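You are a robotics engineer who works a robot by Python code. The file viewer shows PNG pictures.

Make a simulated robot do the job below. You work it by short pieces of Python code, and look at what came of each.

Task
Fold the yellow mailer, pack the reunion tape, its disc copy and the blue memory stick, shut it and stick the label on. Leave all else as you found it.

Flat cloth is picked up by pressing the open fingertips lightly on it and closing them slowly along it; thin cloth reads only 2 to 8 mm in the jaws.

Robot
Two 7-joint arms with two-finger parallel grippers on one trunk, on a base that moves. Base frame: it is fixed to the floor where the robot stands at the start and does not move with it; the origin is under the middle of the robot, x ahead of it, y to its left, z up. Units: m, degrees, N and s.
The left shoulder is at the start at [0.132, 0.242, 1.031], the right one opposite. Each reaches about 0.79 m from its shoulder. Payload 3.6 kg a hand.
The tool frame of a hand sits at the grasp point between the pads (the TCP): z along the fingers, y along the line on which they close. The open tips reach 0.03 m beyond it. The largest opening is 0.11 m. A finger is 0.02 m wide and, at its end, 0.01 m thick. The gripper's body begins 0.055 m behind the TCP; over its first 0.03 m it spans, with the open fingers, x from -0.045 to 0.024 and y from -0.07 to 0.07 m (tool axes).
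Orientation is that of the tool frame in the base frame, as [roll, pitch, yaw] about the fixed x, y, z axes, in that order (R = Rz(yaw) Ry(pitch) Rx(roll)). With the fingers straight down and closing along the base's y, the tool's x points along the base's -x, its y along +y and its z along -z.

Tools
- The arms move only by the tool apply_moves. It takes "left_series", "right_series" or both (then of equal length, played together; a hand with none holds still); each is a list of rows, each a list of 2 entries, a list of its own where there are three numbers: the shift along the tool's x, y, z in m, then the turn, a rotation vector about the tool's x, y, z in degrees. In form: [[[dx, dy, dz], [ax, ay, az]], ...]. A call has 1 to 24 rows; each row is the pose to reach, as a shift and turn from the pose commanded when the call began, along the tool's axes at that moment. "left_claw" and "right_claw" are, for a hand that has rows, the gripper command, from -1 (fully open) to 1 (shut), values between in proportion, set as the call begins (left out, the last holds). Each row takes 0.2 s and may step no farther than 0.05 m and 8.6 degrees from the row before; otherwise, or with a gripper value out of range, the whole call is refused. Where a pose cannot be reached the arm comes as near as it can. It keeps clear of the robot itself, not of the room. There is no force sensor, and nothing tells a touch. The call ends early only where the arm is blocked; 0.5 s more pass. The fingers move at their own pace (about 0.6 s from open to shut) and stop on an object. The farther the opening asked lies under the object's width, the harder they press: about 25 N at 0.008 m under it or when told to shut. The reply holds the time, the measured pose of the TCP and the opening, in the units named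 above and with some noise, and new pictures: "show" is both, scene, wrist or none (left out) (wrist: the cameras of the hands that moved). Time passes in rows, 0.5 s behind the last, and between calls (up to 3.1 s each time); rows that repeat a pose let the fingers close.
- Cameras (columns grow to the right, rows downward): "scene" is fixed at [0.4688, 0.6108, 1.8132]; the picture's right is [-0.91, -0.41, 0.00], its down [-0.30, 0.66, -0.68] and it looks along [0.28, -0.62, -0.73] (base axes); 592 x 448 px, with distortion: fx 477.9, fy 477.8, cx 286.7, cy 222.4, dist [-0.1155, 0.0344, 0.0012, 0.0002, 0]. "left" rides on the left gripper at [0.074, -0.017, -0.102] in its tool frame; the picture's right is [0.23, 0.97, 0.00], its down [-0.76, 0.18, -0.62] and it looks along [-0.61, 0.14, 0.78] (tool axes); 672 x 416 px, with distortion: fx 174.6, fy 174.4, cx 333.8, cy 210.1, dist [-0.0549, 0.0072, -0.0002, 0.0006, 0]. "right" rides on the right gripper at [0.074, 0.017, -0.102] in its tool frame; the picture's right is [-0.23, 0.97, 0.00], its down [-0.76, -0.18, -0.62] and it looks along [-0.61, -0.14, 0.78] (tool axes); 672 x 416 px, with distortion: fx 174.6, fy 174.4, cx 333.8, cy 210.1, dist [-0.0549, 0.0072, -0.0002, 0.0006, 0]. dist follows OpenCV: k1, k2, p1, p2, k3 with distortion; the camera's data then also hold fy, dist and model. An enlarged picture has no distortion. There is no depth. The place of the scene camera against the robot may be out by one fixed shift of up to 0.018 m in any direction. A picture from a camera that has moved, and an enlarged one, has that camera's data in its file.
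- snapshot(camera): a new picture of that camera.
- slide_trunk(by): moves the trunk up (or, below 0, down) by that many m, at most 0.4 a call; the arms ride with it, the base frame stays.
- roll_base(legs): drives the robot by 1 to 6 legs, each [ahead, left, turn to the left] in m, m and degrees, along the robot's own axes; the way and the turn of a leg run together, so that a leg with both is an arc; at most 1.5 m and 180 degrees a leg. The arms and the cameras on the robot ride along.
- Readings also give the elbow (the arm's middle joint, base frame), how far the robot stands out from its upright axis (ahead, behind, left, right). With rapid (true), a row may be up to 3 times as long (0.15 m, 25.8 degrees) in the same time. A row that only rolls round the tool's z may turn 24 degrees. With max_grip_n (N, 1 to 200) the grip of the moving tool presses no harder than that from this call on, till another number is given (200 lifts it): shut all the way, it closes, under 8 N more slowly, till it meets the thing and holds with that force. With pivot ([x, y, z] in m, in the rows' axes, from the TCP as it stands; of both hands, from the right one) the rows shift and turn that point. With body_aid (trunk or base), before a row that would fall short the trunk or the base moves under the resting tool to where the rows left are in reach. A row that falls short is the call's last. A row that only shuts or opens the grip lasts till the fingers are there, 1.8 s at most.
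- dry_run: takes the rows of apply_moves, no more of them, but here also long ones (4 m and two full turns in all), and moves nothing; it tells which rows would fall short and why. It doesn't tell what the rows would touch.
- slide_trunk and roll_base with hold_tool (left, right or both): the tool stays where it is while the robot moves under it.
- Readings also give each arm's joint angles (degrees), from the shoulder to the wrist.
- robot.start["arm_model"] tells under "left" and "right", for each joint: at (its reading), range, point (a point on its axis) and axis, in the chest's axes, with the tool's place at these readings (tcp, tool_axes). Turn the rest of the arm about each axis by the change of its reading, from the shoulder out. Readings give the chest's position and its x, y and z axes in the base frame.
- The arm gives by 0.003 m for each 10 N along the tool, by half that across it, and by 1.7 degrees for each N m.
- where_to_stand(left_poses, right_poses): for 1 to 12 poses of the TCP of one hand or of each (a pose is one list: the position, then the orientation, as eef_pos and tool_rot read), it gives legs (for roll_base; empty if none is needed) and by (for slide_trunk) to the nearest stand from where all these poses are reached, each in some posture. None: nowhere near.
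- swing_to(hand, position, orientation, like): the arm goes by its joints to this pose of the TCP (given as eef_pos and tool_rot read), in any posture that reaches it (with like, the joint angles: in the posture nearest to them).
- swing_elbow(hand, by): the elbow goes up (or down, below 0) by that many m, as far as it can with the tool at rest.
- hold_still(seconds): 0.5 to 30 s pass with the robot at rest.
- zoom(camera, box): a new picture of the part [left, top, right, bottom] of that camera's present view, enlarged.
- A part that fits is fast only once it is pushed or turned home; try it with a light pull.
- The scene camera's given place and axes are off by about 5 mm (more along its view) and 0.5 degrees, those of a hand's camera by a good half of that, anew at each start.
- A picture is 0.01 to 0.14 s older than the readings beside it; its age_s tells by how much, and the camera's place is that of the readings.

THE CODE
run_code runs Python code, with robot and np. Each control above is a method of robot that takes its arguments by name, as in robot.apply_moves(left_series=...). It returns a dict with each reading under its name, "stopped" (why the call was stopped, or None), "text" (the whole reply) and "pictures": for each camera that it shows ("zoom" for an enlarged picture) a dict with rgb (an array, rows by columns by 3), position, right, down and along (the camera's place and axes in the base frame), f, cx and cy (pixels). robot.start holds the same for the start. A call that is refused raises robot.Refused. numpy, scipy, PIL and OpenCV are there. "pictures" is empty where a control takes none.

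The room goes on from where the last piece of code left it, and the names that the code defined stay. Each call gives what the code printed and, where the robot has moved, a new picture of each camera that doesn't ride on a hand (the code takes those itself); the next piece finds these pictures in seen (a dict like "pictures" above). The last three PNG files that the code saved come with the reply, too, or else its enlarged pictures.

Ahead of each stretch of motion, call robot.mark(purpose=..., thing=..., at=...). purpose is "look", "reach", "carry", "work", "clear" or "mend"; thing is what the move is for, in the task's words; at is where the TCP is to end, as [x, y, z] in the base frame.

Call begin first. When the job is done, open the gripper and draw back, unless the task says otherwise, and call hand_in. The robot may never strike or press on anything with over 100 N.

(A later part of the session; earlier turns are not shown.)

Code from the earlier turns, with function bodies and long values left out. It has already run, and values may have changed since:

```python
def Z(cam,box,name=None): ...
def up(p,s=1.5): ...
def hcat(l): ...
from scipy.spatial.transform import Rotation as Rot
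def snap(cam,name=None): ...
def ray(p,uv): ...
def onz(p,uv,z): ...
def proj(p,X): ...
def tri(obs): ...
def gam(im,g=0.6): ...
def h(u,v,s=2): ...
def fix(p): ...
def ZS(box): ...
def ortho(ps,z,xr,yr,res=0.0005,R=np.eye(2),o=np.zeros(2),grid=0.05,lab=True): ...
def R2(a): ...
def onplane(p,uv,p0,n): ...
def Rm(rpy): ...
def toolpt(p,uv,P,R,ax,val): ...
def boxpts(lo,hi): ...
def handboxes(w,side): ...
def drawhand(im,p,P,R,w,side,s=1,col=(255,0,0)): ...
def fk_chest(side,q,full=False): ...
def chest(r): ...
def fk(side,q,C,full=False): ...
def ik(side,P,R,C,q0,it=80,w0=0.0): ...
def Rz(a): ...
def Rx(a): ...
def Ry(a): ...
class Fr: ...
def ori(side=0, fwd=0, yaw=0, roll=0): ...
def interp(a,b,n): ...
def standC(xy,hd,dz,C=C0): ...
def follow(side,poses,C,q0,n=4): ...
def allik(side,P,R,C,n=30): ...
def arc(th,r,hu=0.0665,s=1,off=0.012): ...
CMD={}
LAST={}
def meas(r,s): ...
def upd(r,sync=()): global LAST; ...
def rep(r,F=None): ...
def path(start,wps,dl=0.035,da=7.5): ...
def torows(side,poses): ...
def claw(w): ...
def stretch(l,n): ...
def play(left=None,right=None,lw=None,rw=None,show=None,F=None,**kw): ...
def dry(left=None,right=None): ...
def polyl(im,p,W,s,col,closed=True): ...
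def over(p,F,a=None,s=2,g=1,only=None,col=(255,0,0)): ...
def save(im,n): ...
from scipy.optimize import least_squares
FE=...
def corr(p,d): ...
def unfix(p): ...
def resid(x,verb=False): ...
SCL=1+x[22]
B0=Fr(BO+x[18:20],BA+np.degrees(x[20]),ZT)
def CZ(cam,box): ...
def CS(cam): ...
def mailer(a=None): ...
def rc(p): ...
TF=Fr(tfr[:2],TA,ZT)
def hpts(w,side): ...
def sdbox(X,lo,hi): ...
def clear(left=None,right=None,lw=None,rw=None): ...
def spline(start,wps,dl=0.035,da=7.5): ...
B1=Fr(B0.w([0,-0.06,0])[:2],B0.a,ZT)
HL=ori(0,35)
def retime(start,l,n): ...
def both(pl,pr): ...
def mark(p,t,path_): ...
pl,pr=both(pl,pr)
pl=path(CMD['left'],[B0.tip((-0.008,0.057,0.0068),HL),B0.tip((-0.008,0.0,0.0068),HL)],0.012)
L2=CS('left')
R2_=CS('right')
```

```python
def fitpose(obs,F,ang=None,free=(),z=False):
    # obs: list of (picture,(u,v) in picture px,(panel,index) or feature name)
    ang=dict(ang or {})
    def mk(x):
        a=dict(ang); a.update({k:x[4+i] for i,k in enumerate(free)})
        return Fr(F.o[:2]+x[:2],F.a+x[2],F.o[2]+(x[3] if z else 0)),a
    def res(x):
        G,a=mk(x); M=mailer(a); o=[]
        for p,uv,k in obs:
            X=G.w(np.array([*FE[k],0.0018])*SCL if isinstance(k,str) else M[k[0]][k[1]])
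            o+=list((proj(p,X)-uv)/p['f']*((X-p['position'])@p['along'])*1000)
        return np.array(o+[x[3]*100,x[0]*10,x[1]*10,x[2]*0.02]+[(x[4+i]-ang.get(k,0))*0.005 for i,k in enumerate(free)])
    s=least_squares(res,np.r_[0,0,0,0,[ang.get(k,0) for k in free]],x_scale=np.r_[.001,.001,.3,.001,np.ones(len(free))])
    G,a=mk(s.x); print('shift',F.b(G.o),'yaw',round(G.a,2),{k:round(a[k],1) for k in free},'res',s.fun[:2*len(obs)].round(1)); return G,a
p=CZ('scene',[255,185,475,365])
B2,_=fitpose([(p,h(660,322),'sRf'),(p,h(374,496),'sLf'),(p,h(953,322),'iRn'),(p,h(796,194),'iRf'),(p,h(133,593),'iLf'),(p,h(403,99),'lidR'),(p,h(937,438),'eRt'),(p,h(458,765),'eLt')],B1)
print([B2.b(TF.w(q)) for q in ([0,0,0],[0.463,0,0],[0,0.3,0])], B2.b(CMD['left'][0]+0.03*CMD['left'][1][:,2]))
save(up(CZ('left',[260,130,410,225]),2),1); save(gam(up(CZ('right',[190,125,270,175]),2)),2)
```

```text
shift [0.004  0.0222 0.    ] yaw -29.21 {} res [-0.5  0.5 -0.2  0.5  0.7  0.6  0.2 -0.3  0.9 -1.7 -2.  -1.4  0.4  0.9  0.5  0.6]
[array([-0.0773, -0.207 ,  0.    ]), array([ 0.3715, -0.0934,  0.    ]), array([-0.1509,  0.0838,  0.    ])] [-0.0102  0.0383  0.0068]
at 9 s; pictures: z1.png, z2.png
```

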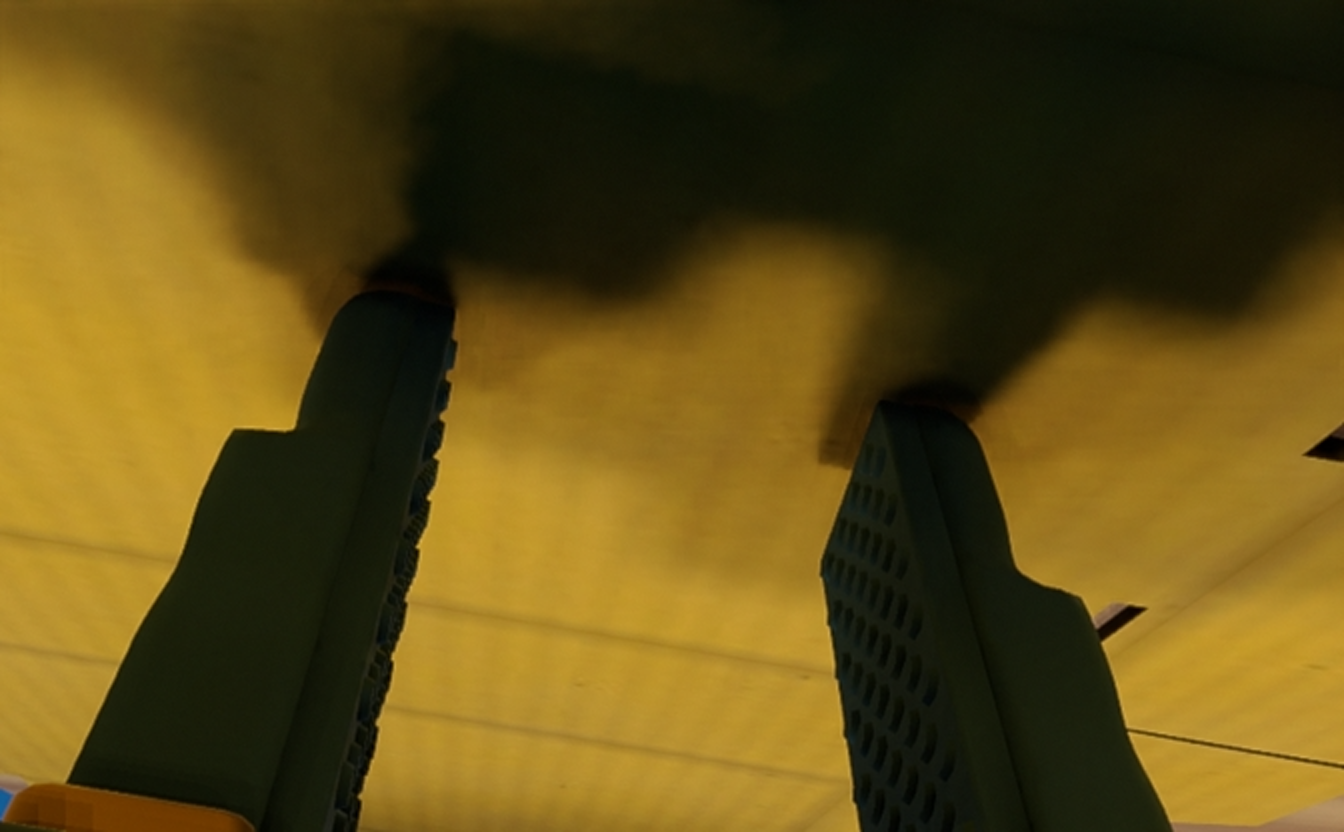

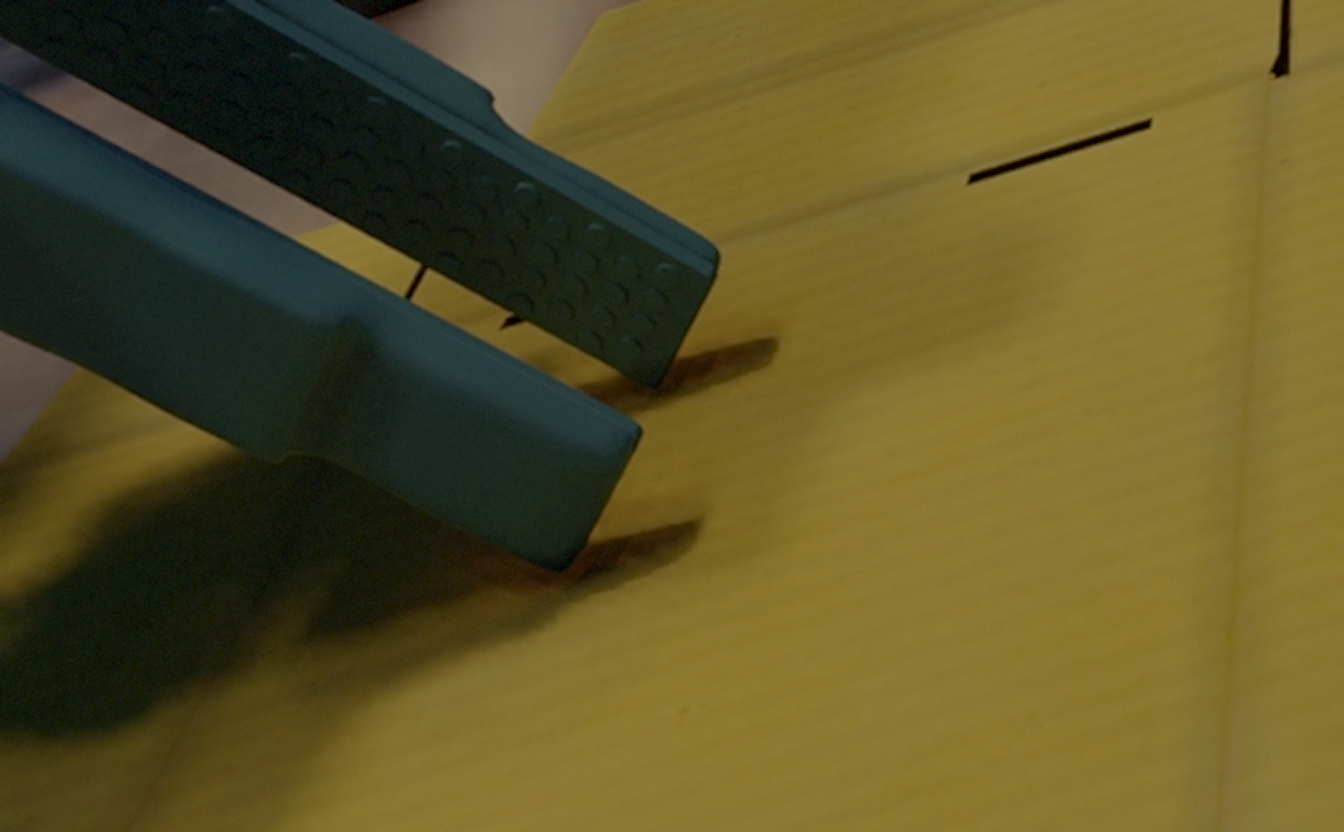

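```python
def arcb(th,r,off=0.011):
    t=np.radians(th); return 0.0676+r*np.cos(t)+off*np.sin(t), 0.001+r*np.sin(t)-off*np.cos(t)
def ppts(F,a,skip=()):
    out={}
    for n,pl in mailer(a).items():
        if n.startswith('sl') or n in skip: continue
        c=pl.mean(0); E=np.vstack([a_+(b_-a_)*np.linspace(0,1,max(2,int(np.linalg.norm(b_-a_)/0.005)))[:,None] for a_,b_ in zip(pl,np.roll(pl,-1,0))])
        out[n]=F.w(np.vstack([c+(E-c)*t for t in np.linspace(0.05,1,14)]))
    return out
def handdist(side,pose,w,X,parts=False):
    Xl=(X-pose[0])@pose[1]; B=handboxes(w,side); d=[]
    for lo,hi in B: d.append(sdbox(Xl,np.minimum(lo,hi),np.maximum(lo,hi)).min())
    rr=np.hypot(Xl[:,0],Xl[:,1]); dw=min(sdbox(np.c_[rr,Xl[:,2]],[-1,-.15],[.042,-.12]).min(),sdbox(np.c_[rr,Xl[:,2]],[-1,-.25],[.062,-.15]).min())
    return dict(f=min(d[0],d[1],d[3],d[4]),body=min(d[2],d[5],d[6],d[7],d[8]),cam=d[9],wrist=dw)
def near(side,pose,w,F,a,th=0.012):
    o=[]
    for n,X in ppts(F,a).items():
        for k,v in handdist(side,pose,w,X).items():
            if v<th: o.append('%s-%s %.0f'%(k,n,v*1000))
    return o
W1=[B2.tip((0.215,-0.185,-0.008),ori(88,0,-20,90)),B2.tip((0.222,-0.160,-0.016),ori(90,0,-20,90))+(0.02,),B2.tip((0.224,-0.1385,-0.016),ori(90,0,-20,90))+(0.012,)]
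pr=spline(CMD['right'],W1)
clear(None,pr); _=dry(None,pr)
for i,ps in enumerate(pr): print(i,B2.b(ps[0]+0.03*ps[1][:,2]),near('right',ps,0,B2,{}))
for th in (20,45,70,90,115,130):
    u,z=arcb(th,0.105); ps=B2.tip((u,-0.108,z),ori(88,0,-8,90)); print(th,near('right',ps,0,B2,{'back':th}),near('left',CMD['left'],0.04,B2,{'back':th}))
```

```text
n 6 {'Rtable': (0.0018, 5)}
right hand would fall short: row 2, 3, 4, 5, 6 (row 2: the arm is stretched; short by 0.014 m and 2.0 degrees; the last pose is in reach with the trunk moved by -0.1 m; with body_aid the robot looks for a place from which the rows are in reach)
0 [ 0.1864 -0.2059  0.0208] []
1 [ 0.2059 -0.1928 -0.    ] []
2 [ 0.2183 -0.1798 -0.0109] []
3 [ 0.2218 -0.1614 -0.0159] ['f-dR 9']
4 [ 0.2237 -0.1485 -0.016 ] ['f-dR 8']
5 [ 0.224  -0.1385 -0.016 ] ['f-dR 8']
20 ['f-lid 7', 'f-dR -4'] ['f-floor -0']
45 ['f-lid 7', 'f-dR -7'] ['f-floor -0']
70 ['f-lid 7', 'f-dR -7'] ['f-floor -0']
90 ['f-lid 7', 'f-dR -7'] ['f-floor -0']
115 ['f-lid 7', 'f-dR -8'] ['f-floor -0']
130 ['f-lid 7', 'f-dR -8'] ['f-floor -0', 'body-lid -8', 'wrist-lid 4', 'body-tuck -8', 'wrist-tuck -23']
at 9 s; pictures: scene
```

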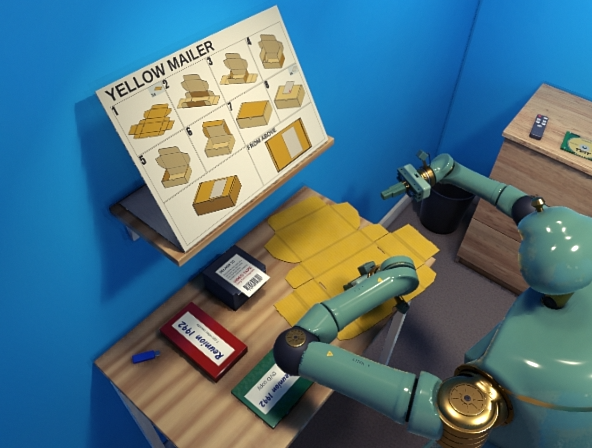

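```python
def dry1(side,poses):
    r=robot.dry_run(**{side+'_series':torows(side,poses)}); return r['text']
for u,yaw,sd in ((0.22,-32,90),(0.22,-38,90),(0.22,-30,78),(0.215,-35,82),(0.2,-30,85)):
    ps=B2.tip((u,-0.139,-0.016),ori(sd,0,yaw,90))
    print(u,yaw,sd,dry1('right',interp(CMD['right'],ps,4))[:130]); clear(None,[ps]); print(near('right',ps,0,B2,{},0.02))
    q,e=ik('right',*ps,chest(LAST),LAST['right_joint angles']); print(q.round(0),e)
```

```text
0.22 -32 90 every row is in reach
n 1 {'Rtable': (-0.0003, 0)}
['f-dR 8', 'body-ebR 19']
[  72.   18.  -50.   37.  -44.   56. -123.] 9.336806311001051e-05
0.22 -38 90 every row is in reach
n 1 {'Rtable': (-0.001, 0)}
['f-dR 8', 'body-ebR 10', 'body-iR 20', 'wrist-iR 3']
[  67.   21.  -47.   49.  -42.   41. -116.] 1.3730922168975593e-05
0.22 -30 78 every row is in reach
n 1 {'Rtable': (-0.0015, 0)}
['f-dR 2']
[  77.   22.  -60.   44.  -52.   50. -104.] 2.344928361025443e-05
0.215 -35 82 every row is in reach
n 1 {'Rtable': (-0.0028, 0)}
['f-dR 4', 'body-ebR 10', 'body-iR 20', 'wrist-iR 9']
[  72.   25.  -56.   53.  -48.   39. -102.] 0.00010834603956298961
0.2 -30 85 every row is in reach
n 1 {'Rtable': (-0.0056, 0)}
['f-dR 6', 'body-ebR 13', 'body-iR 14']
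[  71.   24.  -54.   50.  -47.   49. -111.] 3.438066227209179e-05
at 9 s; pictures: scene
```

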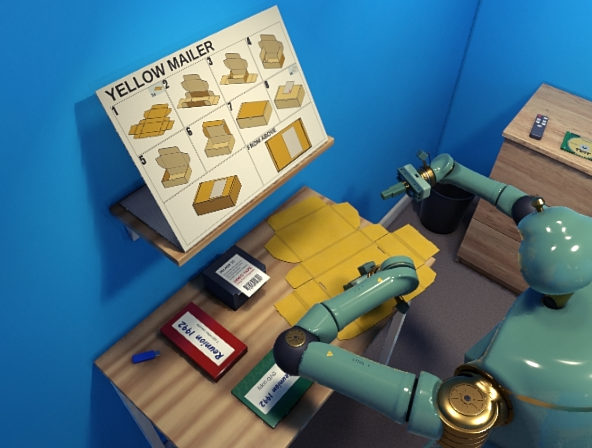

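```python
W1=[B2.tip((0.198,-0.185,-0.004),ori(88,0,-29,90)),B2.tip((0.212,-0.165,-0.016),ori(90,0,-32,90))+(0.02,),B2.tip((0.224,-0.143,-0.016),ori(90,0,-32,90))+(0.012,)]
pr=spline(CMD['right'],W1)
clear(None,pr); print(dry1('right',pr))
for i,ps in enumerate(pr): print(i,B2.b(ps[0]+0.03*ps[1][:,2]),near('right',ps,0,B2,{}))
mark('reach','yellow mailer',pr)
r=play(None,pr,F=B2)
save(over(CZ('right',[200,90,460,250]),B2,g=.7),1); save(over(CZ('scene',[290,175,400,260]),B2),2)
```

```text
n 7 {'Rtable': (0.0046, 6)}
every row is in reach
0 [ 0.1755 -0.2078  0.0265] []
1 [ 0.1882 -0.1958  0.0079] []
2 [ 0.199  -0.1838 -0.005 ] []
3 [ 0.2082 -0.1712 -0.0142] []
4 [ 0.2148 -0.1602 -0.016 ] ['f-dR 8']
5 [ 0.22   -0.1507 -0.016 ] ['f-dR 8']
6 [ 0.224 -0.143 -0.016] ['f-dR 8']
t 10.9 stopped None
left tip [-0.0109  0.0394  0.0107] err mm [-0.2  1.4  3.9] deg [-0.  -0.2 -0.1] w 0.0395 q [ 100   31  -90  125   82 -110  126]
right tip [ 0.2223 -0.141  -0.0148] err mm [-0.4  2.5  1.2] deg [0.  0.  0.3] w 0.0002 q [  72   18  -50   36  -44   57 -122]
at 11 s; pictures: scene, z1.png, z2.png
```

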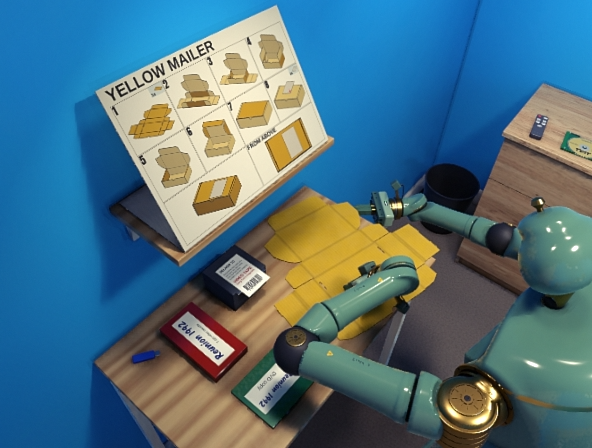

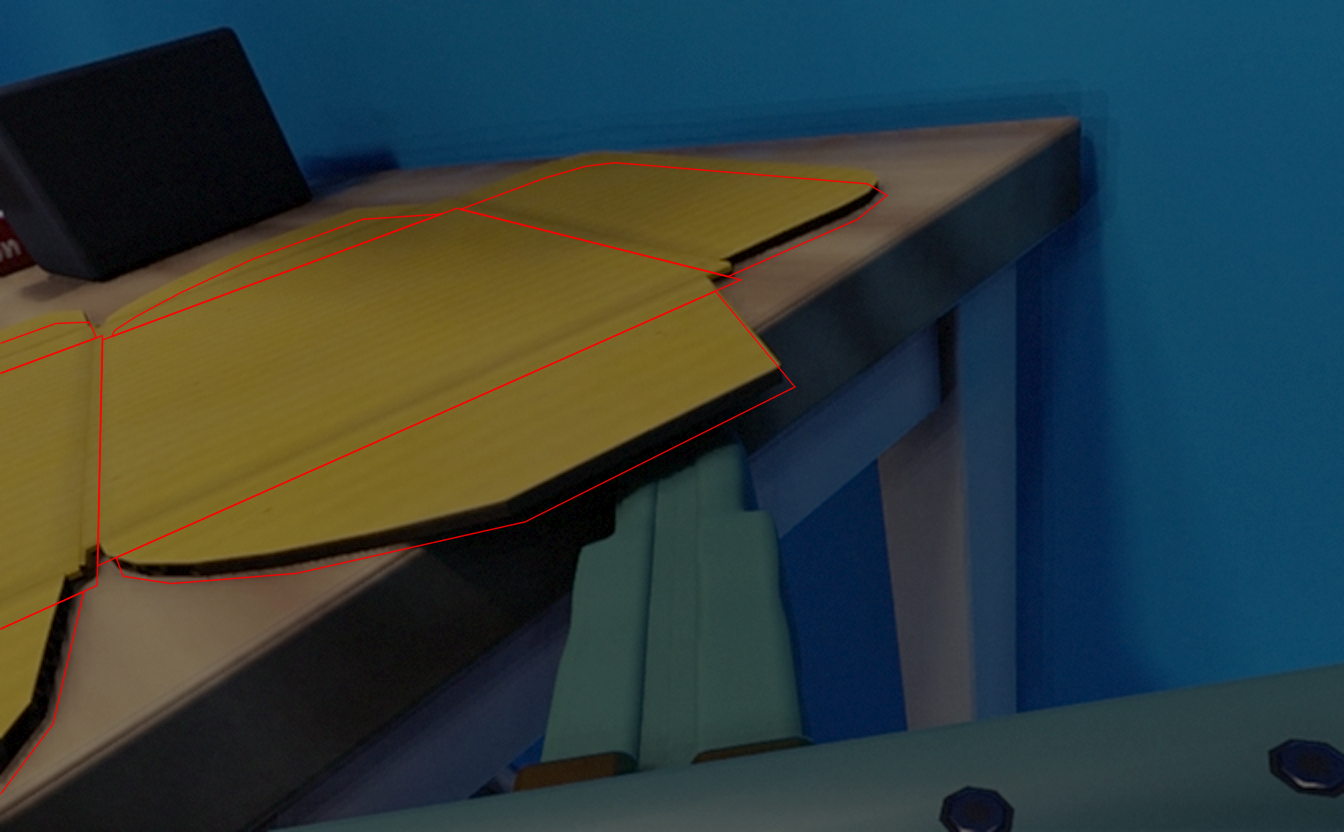

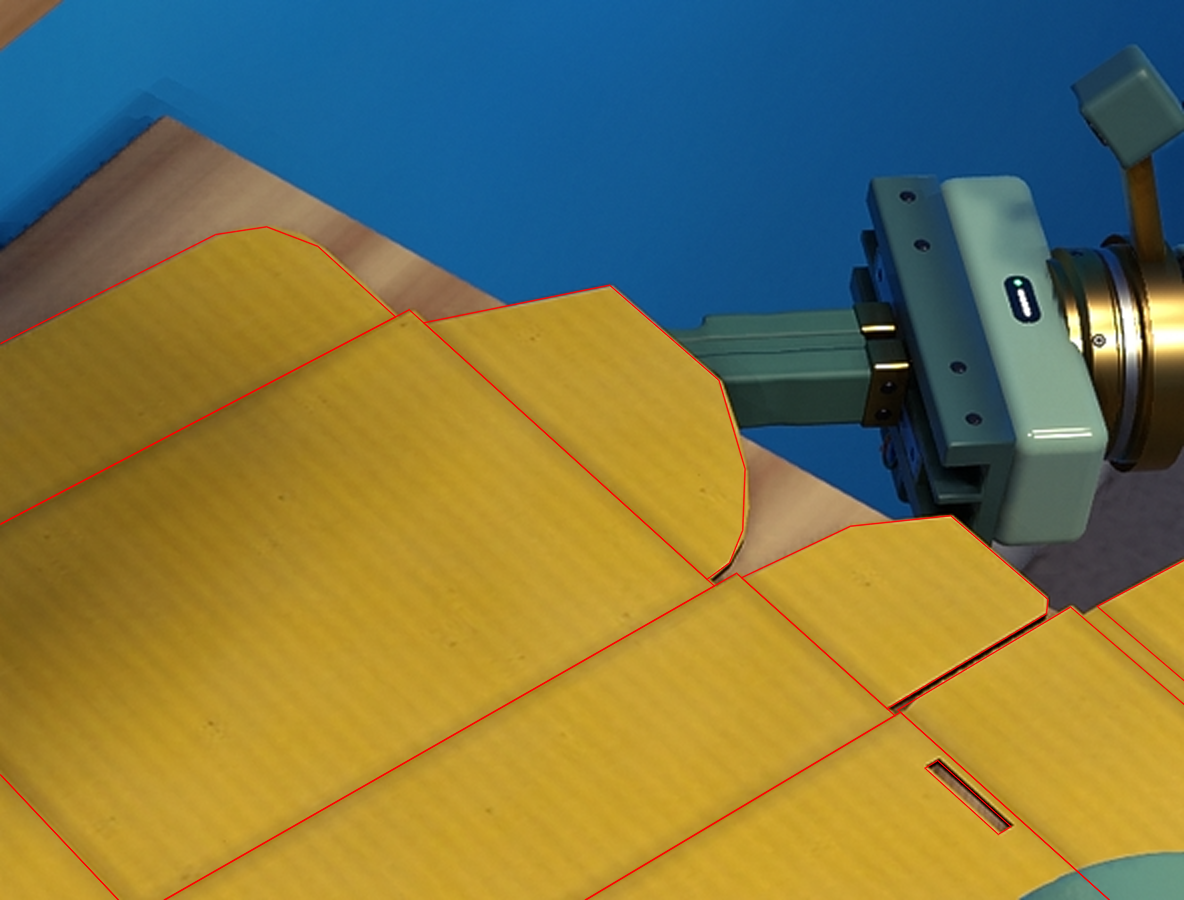

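```python
def tipof(ps,F): return F.b(ps[0]+0.03*ps[1][:,2])
u,z=arcb(35,0.105)
W1=[B2.tip((0.224,-0.142,0.004),ori(90,0,-31,90))+(0.012,),B2.tip((0.218,-0.134,0.020),ori(90,0,-26,90))+(0.012,),B2.tip((0.19,-0.112,0.033),ori(90,0,-13,90))+(0.015,),B2.tip((u,-0.095,z),ori(90,0,-3,90))+(0.015,)]
pr=spline(CMD['right'],W1)
clear(None,pr); print(dry1('right',pr))
for i,ps in enumerate(pr):
    t=tipof(ps,B2); th=max(0,np.degrees(np.arctan2(t[2]+0.011,t[0]-0.0676-0.012))); print(i,t,round(th),near('right',ps,0,B2,{'back':th},0.006))
```

```text
n 8 {'Rtable': (0.0033, 1)}
every row is in reach
0 [ 0.2242 -0.1425 -0.0043] 3 ['f-dR 3']
1 [ 0.2236 -0.1415  0.0068] 7 ['f-dR 2']
2 [ 0.2196 -0.1361  0.0175] 12 ['f-dR -0']
3 [ 0.2115 -0.1277  0.0246] 15 ['f-dR -1']
4 [ 0.1972 -0.117   0.0298] 19 ['f-dR -1']
5 [ 0.1842 -0.1082  0.0362] 24 ['f-dR -1']
6 [ 0.172  -0.101   0.0438] 31 ['f-lid 4', 'f-dR -1']
7 [ 0.1599 -0.095   0.0522] 38 ['f-lid 3', 'f-dR -1']
at 11 s; pictures: scene
```

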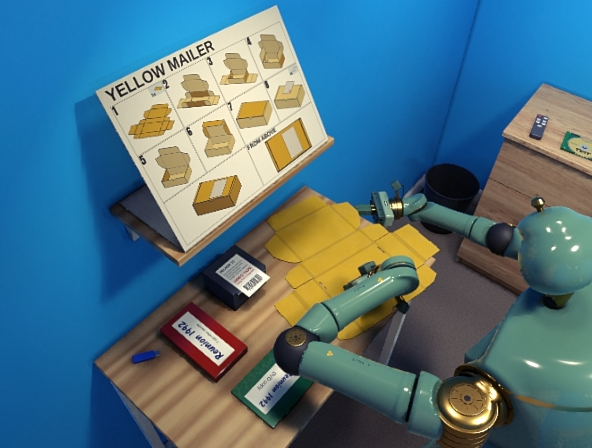

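```python
mark('work','yellow mailer',pr)
r=play(None,pr,F=B2)
pR=CS('right'); pL=CS('left'); pS=CZ('scene',[255,150,475,330])
a={'back':38}
save(over(pR,B2,a,g=.7),1); save(over(pL,B2,a),2); save(over(pS,B2,a),3)
```

```text
t 13.1 stopped None
left tip [-0.0105  0.0401  0.0112] err mm [0.4 1.7 4.3] deg [ 0.1 -0.4 -0.1] w 0.0395 q [ 100   31  -90  125   82 -110  125]
right tip [ 0.1597 -0.0943  0.0541] err mm [0.1 0.7 2.1] deg [-0.4  0.2 -0.2] w 0.0002 q [  88   10  -67   17  -52   98 -134]
at 13 s; pictures: scene, z1.png, z2.png, z3.png
```

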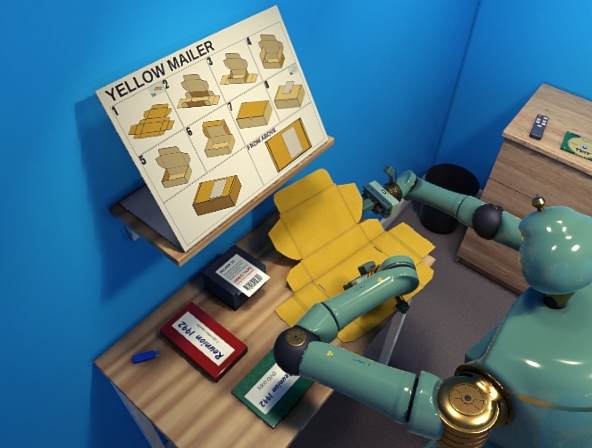

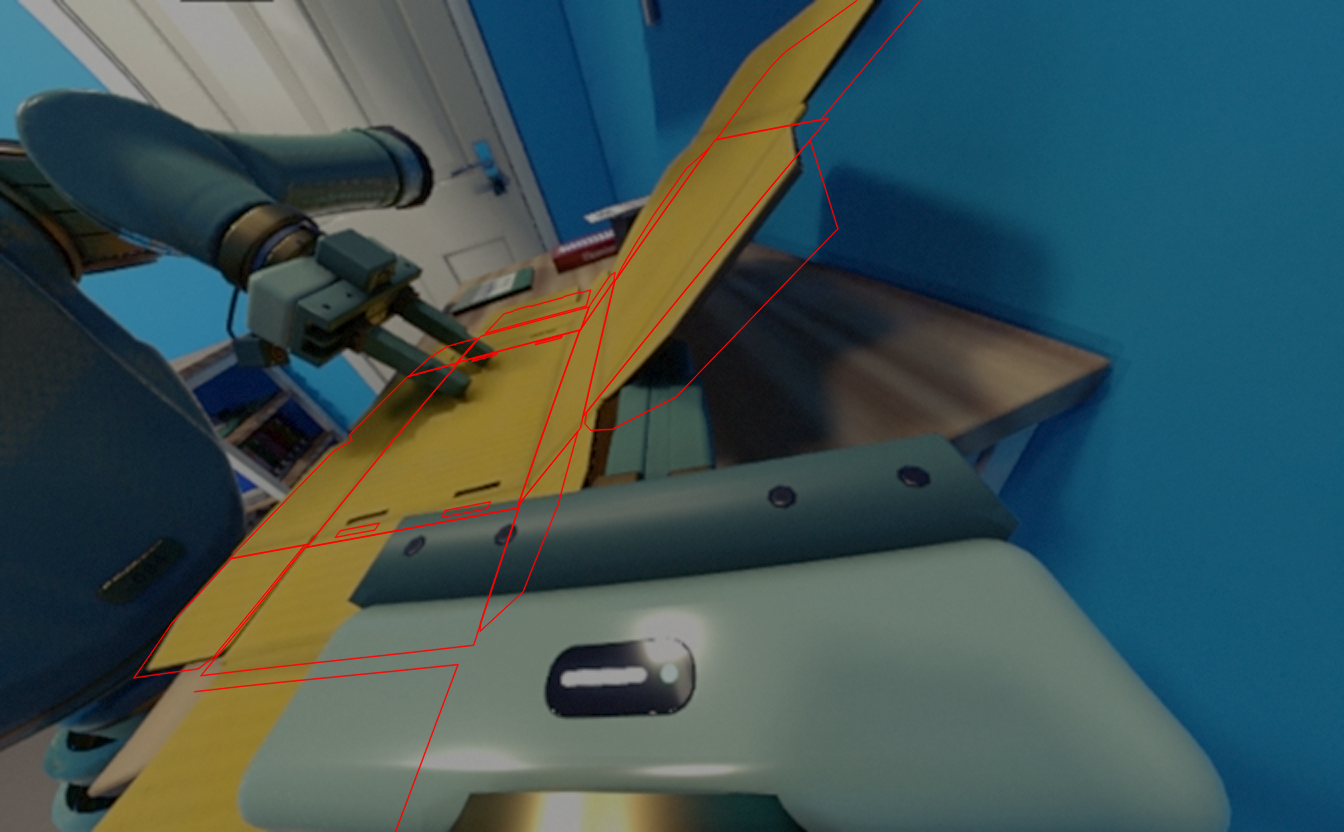

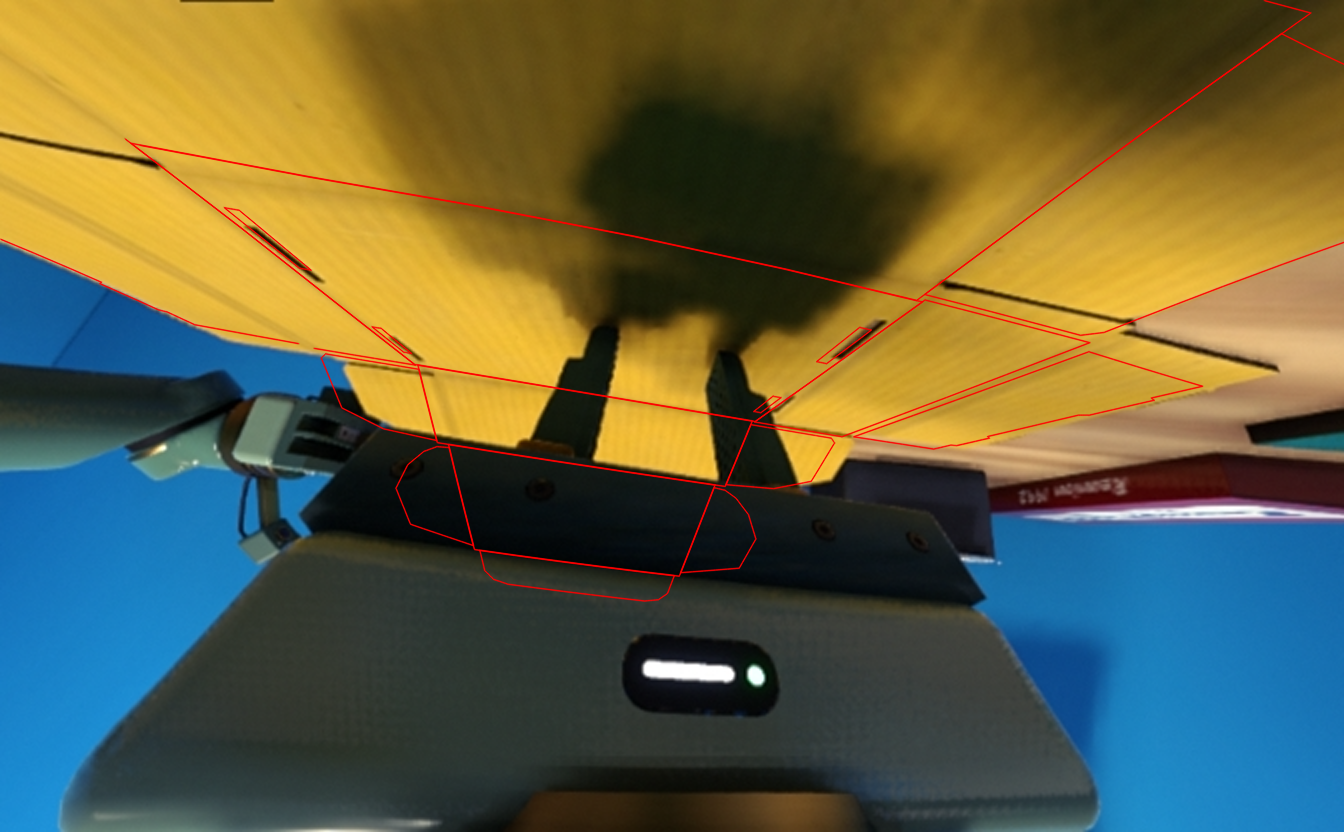

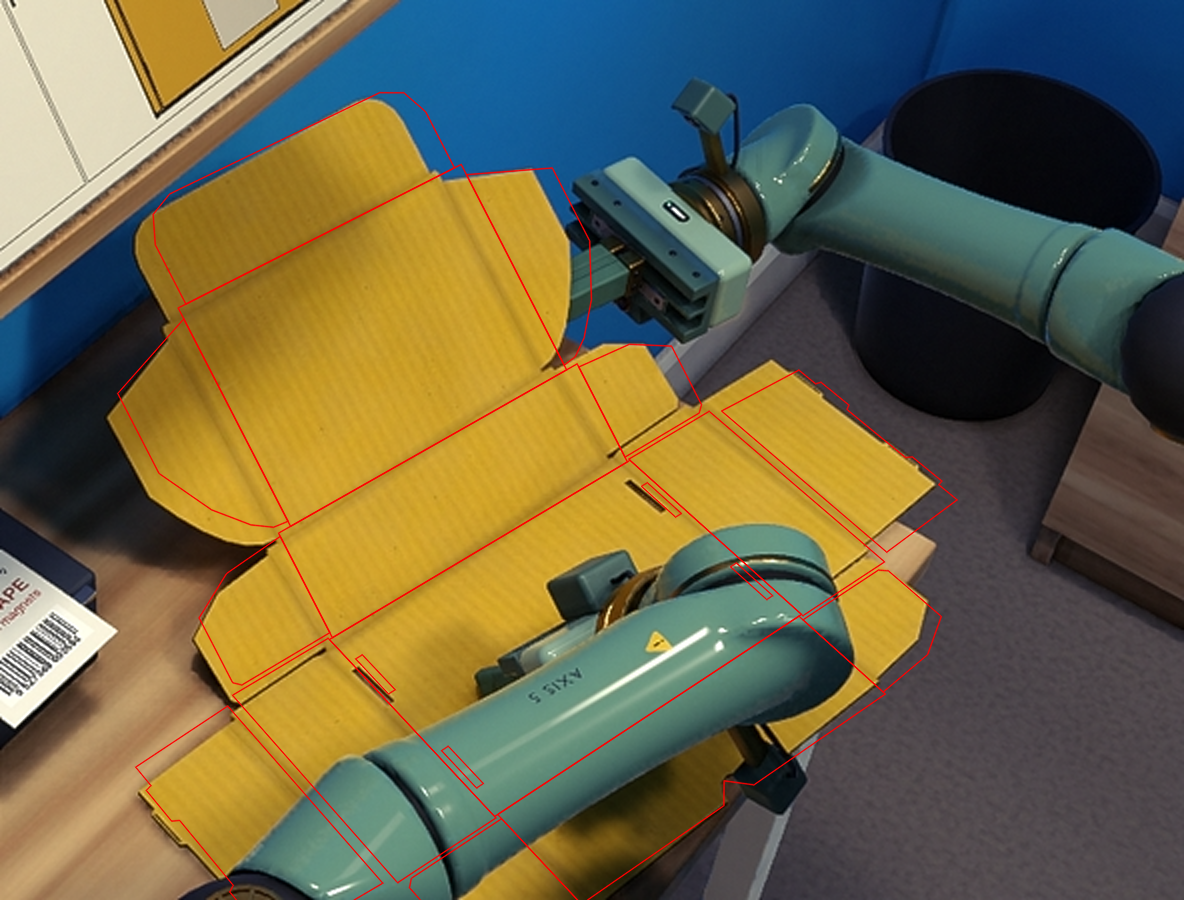

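```python
for k,v in mailer().items(): print(k,[(i,tuple(p[:2].round(3))) for i,p in enumerate(v)] if k in('lid','dR','ebR','iR','tuck','back','efR','front','oR') else '')
obs=[(pS,h(646,496),'sRf'),(pS,h(934,484),'iRn'),(pS,h(772,361),'iRf'),(pS,h(138,794),'iLf'),(pS,h(925,600),'eRt'),(pS,h(373,684),'sLf'),
(pL,h(287,254),'sRn'),(pL,h(860,340),'sLn'),(pL,h(1279,368),'iLn'),(pR,h(477,489),'sRf'),(pR,h(367,517),'sRn'),(pR,h(146,667),'eRt'),
(pS,h(438,173),('lid',1)),(pS,h(166,324),('lid',2)),(pS,h(108,419),('dL',5)),(pS,h(531,170),('dR',5)),(pR,h(803,168),('dR',5)),(pR,h(805,103),('lid',1)),(pS,h(653,346),('ebR',3)),(pS,h(192,640),('ebL',3)),(pS,h(267,548),('back',2))]
B3,A3=fitpose(obs,B2,{'back':38},free=('back','lid','dR','ebR'))
save(over(pS,B3,A3),1);save(over(pR,B3,A3,g=.7),2)
```

```text
floor 
front [(0, (np.float64(-0.069), np.float64(-0.108))), (1, (np.float64(-0.132), np.float64(-0.108))), (2, (np.float64(-0.132), np.float64(-0.011))), (3, (np.float64(-0.121), np.float64(0.0))), (4, (np.float64(-0.132), np.float64(0.011))), (5, (np.float64(-0.132), np.float64(0.108))), (6, (np.float64(-0.069), np.float64(0.108)))]
back [(0, (np.float64(0.068), np.float64(-0.108))), (1, (np.float64(0.131), np.float64(-0.108))), (2, (np.float64(0.131), np.float64(0.108))), (3, (np.float64(0.068), np.float64(0.108)))]
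lid [(0, (np.float64(0.131), np.float64(-0.1))), (1, (np.float64(0.264), np.float64(-0.1))), (2, (np.float64(0.264), np.float64(0.1))), (3, (np.float64(0.131), np.float64(0.1)))]
tuck [(0, (np.float64(0.264), np.float64(-0.095))), (1, (np.float64(0.3), np.float64(-0.095))), (2, (np.float64(0.315), np.float64(-0.087))), (3, (np.float64(0.321), np.float64(-0.073))), (4, (np.float64(0.321), np.float64(0.073))), (5, (np.float64(0.315), np.float64(0.087))), (6, (np.float64(0.3), np.float64(0.095))), (7, (np.float64(0.264), np.float64(0.095)))]
dR [(0, (np.float64(0.134), np.float64(-0.1))), (1, (np.float64(0.135), np.float64(-0.109))), (2, (np.float64(0.142), np.float64(-0.12))), (3, (np.float64(0.16), np.float64(-0.136))), (4, (np.float64(0.19), np.float64(-0.154))), (5, (np.float64(0.238), np.float64(-0.154))), (6, (np.float64(0.257), np.float64(-0.1)))]
efR [(0, (np.float64(-0.072), np.float64(-0.108))), (1, (np.float64(-0.072), np.float64(-0.167))), (2, (np.float64(-0.075), np.float64(-0.171))), (3, (np.float64(-0.114), np.float64(-0.171))), (4, (np.float64(-0.127), np.float64(-0.145))), (5, (np.float64(-0.13), np.float64(-0.108)))]
ebR [(0, (np.float64(0.071), np.float64(-0.108))), (1, (np.float64(0.071), np.float64(-0.167))), (2, (np.float64(0.074), np.float64(-0.171))), (3, (np.float64(0.113), np.float64(-0.171))), (4, (np.float64(0.126), np.float64(-0.145))), (5, (np.float64(0.129), np.float64(-0.108)))]
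oR [(0, (np.float64(-0.07), np.float64(-0.11))), (1, (np.float64(-0.07), np.float64(-0.174))), (2, (np.float64(0.069), np.float64(-0.174))), (3, (np.float64(0.069), np.float64(-0.11)))]
iR [(0, (np.float64(-0.066), np.float64(-0.18))), (1, (np.float64(-0.063), np.float64(-0.241))), (2, (np.float64(-0.049), np.float64(-0.241))), (3, (np.float64(-0.048), np.float64(-0.245))), (4, (np.float64(-0.025), np.float64(-0.245))), (5, (np.float64(-0.023), np.float64(-0.241))), (6, (np.float64(0.022), np.float64(-0.241))), (7, (np.float64(0.024), np.float64(-0.245))), (8, (np.float64(0.047), np.float64(-0.245))), (9, (np.float64(0.048), np.float64(-0.241))), (10, (np.float64(0.062), np.float64(-0.241))), (11, (np.float64(0.065), np.float64(-0.18)))]
slR0 
slR1 
dL 
efL 
ebL 
oL 
iL 
slL0 
slL1 
shift [-0.0007  0.0055  0.    ] yaw -25.91 {'back': np.float64(36.8), 'lid': np.float64(4.9), 'dR': np.float64(6.5), 'ebR': np.float64(7.2)} res [-0.8  2.   1.3  1.5 -0.4  1.4 -0.2  0.4  1.8  2.5 -0.6  2.6  2.7  0.1 -0.1  0.1 -0.8  0.9  1.1  3.9  0.5  3.4  0.9  3.7 -0.4 -2.2 -1.6  1.4 -1.3 -1.3  0.1
 -1.3  0.1  0.3 -0.5 -0.7 -0.6 -1.8  0.3  0.4  0.   1.9]
at 13 s; pictures: z1.png, z2.png
```

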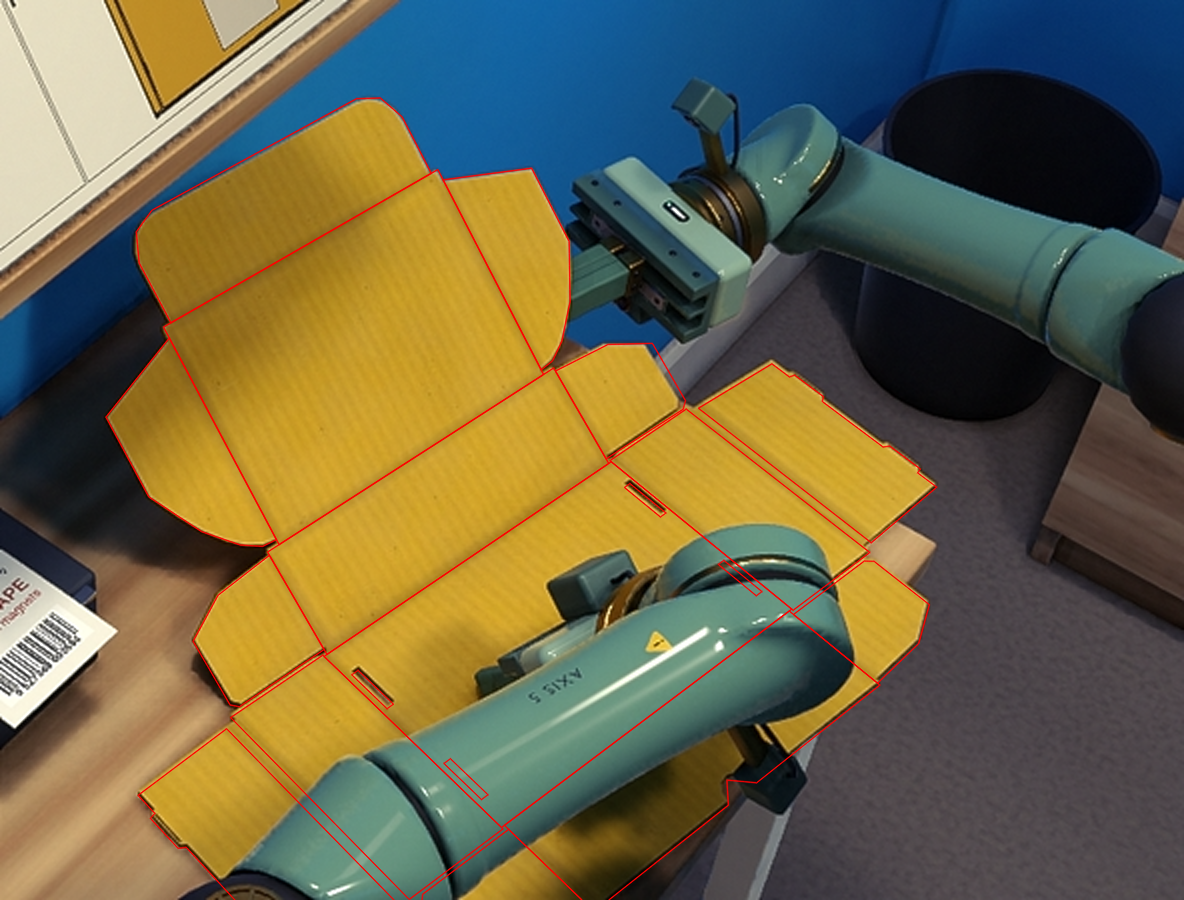

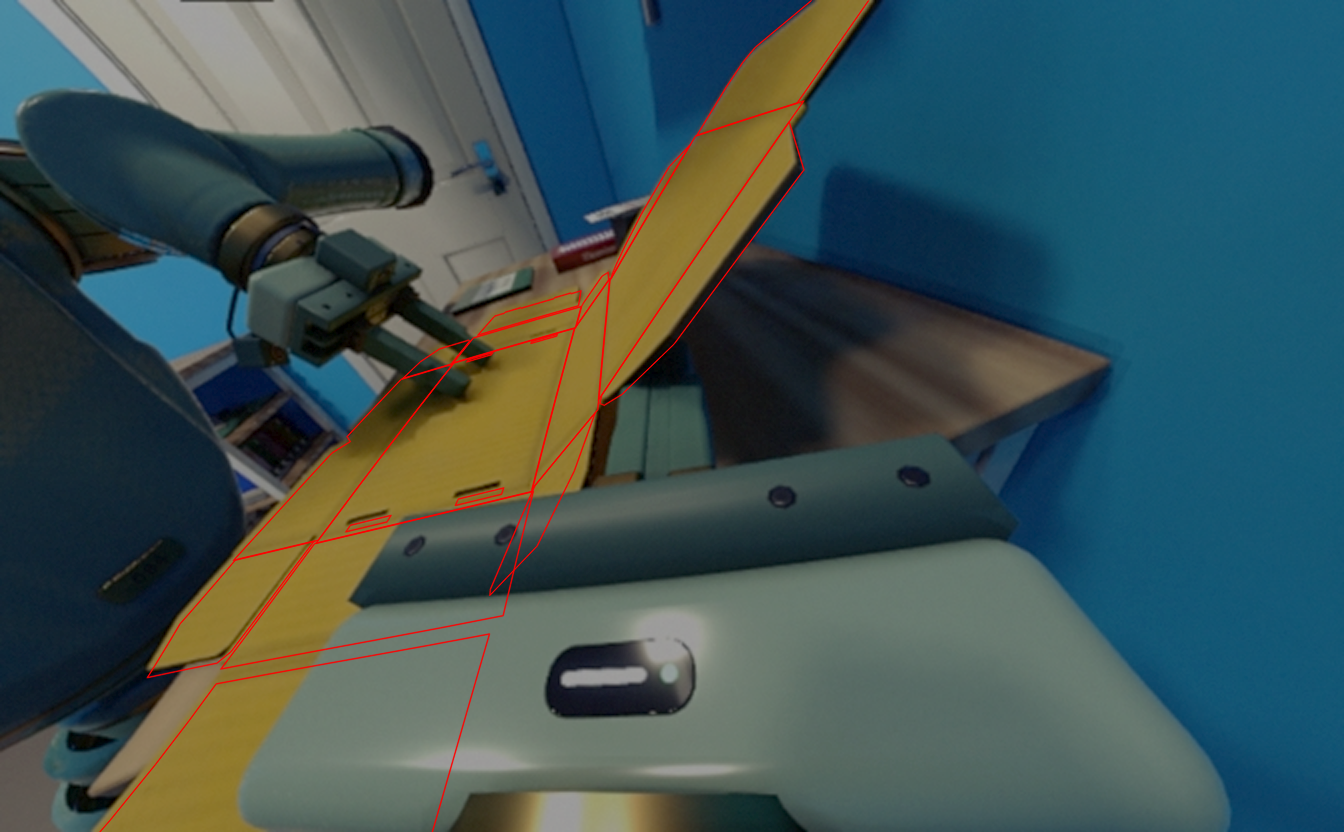

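```python
W1=[]
for th in (50,65,80,95,108,118):
    u,z=arcb(th,0.10,0.015); W1.append(B3.tip((u,-0.092,z),ori(90,0,-4,90))+(0.014,))
pr=spline(CMD['right'],W1)
pl=[CMD['left']]
clear(pl,pr,0.1); print(dry1('right',pr))
print(near('right',pr[-1],0,B3,{'back':118}),near('left',CMD['left'],0.1,B3,{'back':118,'lid':5}))
mark('work','yellow mailer',pr)
r=play(pl,[CMD['right']]+pr,lw=0.10,F=B3)
pR=CS('right'); pL=CS('left'); pS=CZ('scene',[255,130,475,310])
a={'back':118,'lid':5}
save(over(pR,B3,a,g=.7),1); save(over(pL,B3,a),2); save(over(pS,B3,a),3)
```

```text
n 11 {'Ltable': (0.0011, 10), 'Rtable': (0.034, 1)}
every row is in reach
['f-lid 1', 'f-dR -5', 'body-dR 7'] ['f-floor -0', 'wrist-tuck 10']
t 16.4 stopped None
left tip [-0.0087  0.0332  0.0106] err mm [-1.2  0.6  3.7] deg [-0.3 -0.3 -0.2] w 0.0992 q [ 100   31  -90  125   82 -110  125]
right tip [ 0.0334 -0.0901  0.0988] err mm [0.4 1.9 2.5] deg [-0.2 -0.1 -0.1] w 0.0002 q [  73   39  -60   86  -46   59 -102]
at 16 s; pictures: scene, z1.png, z2.png, z3.png
```

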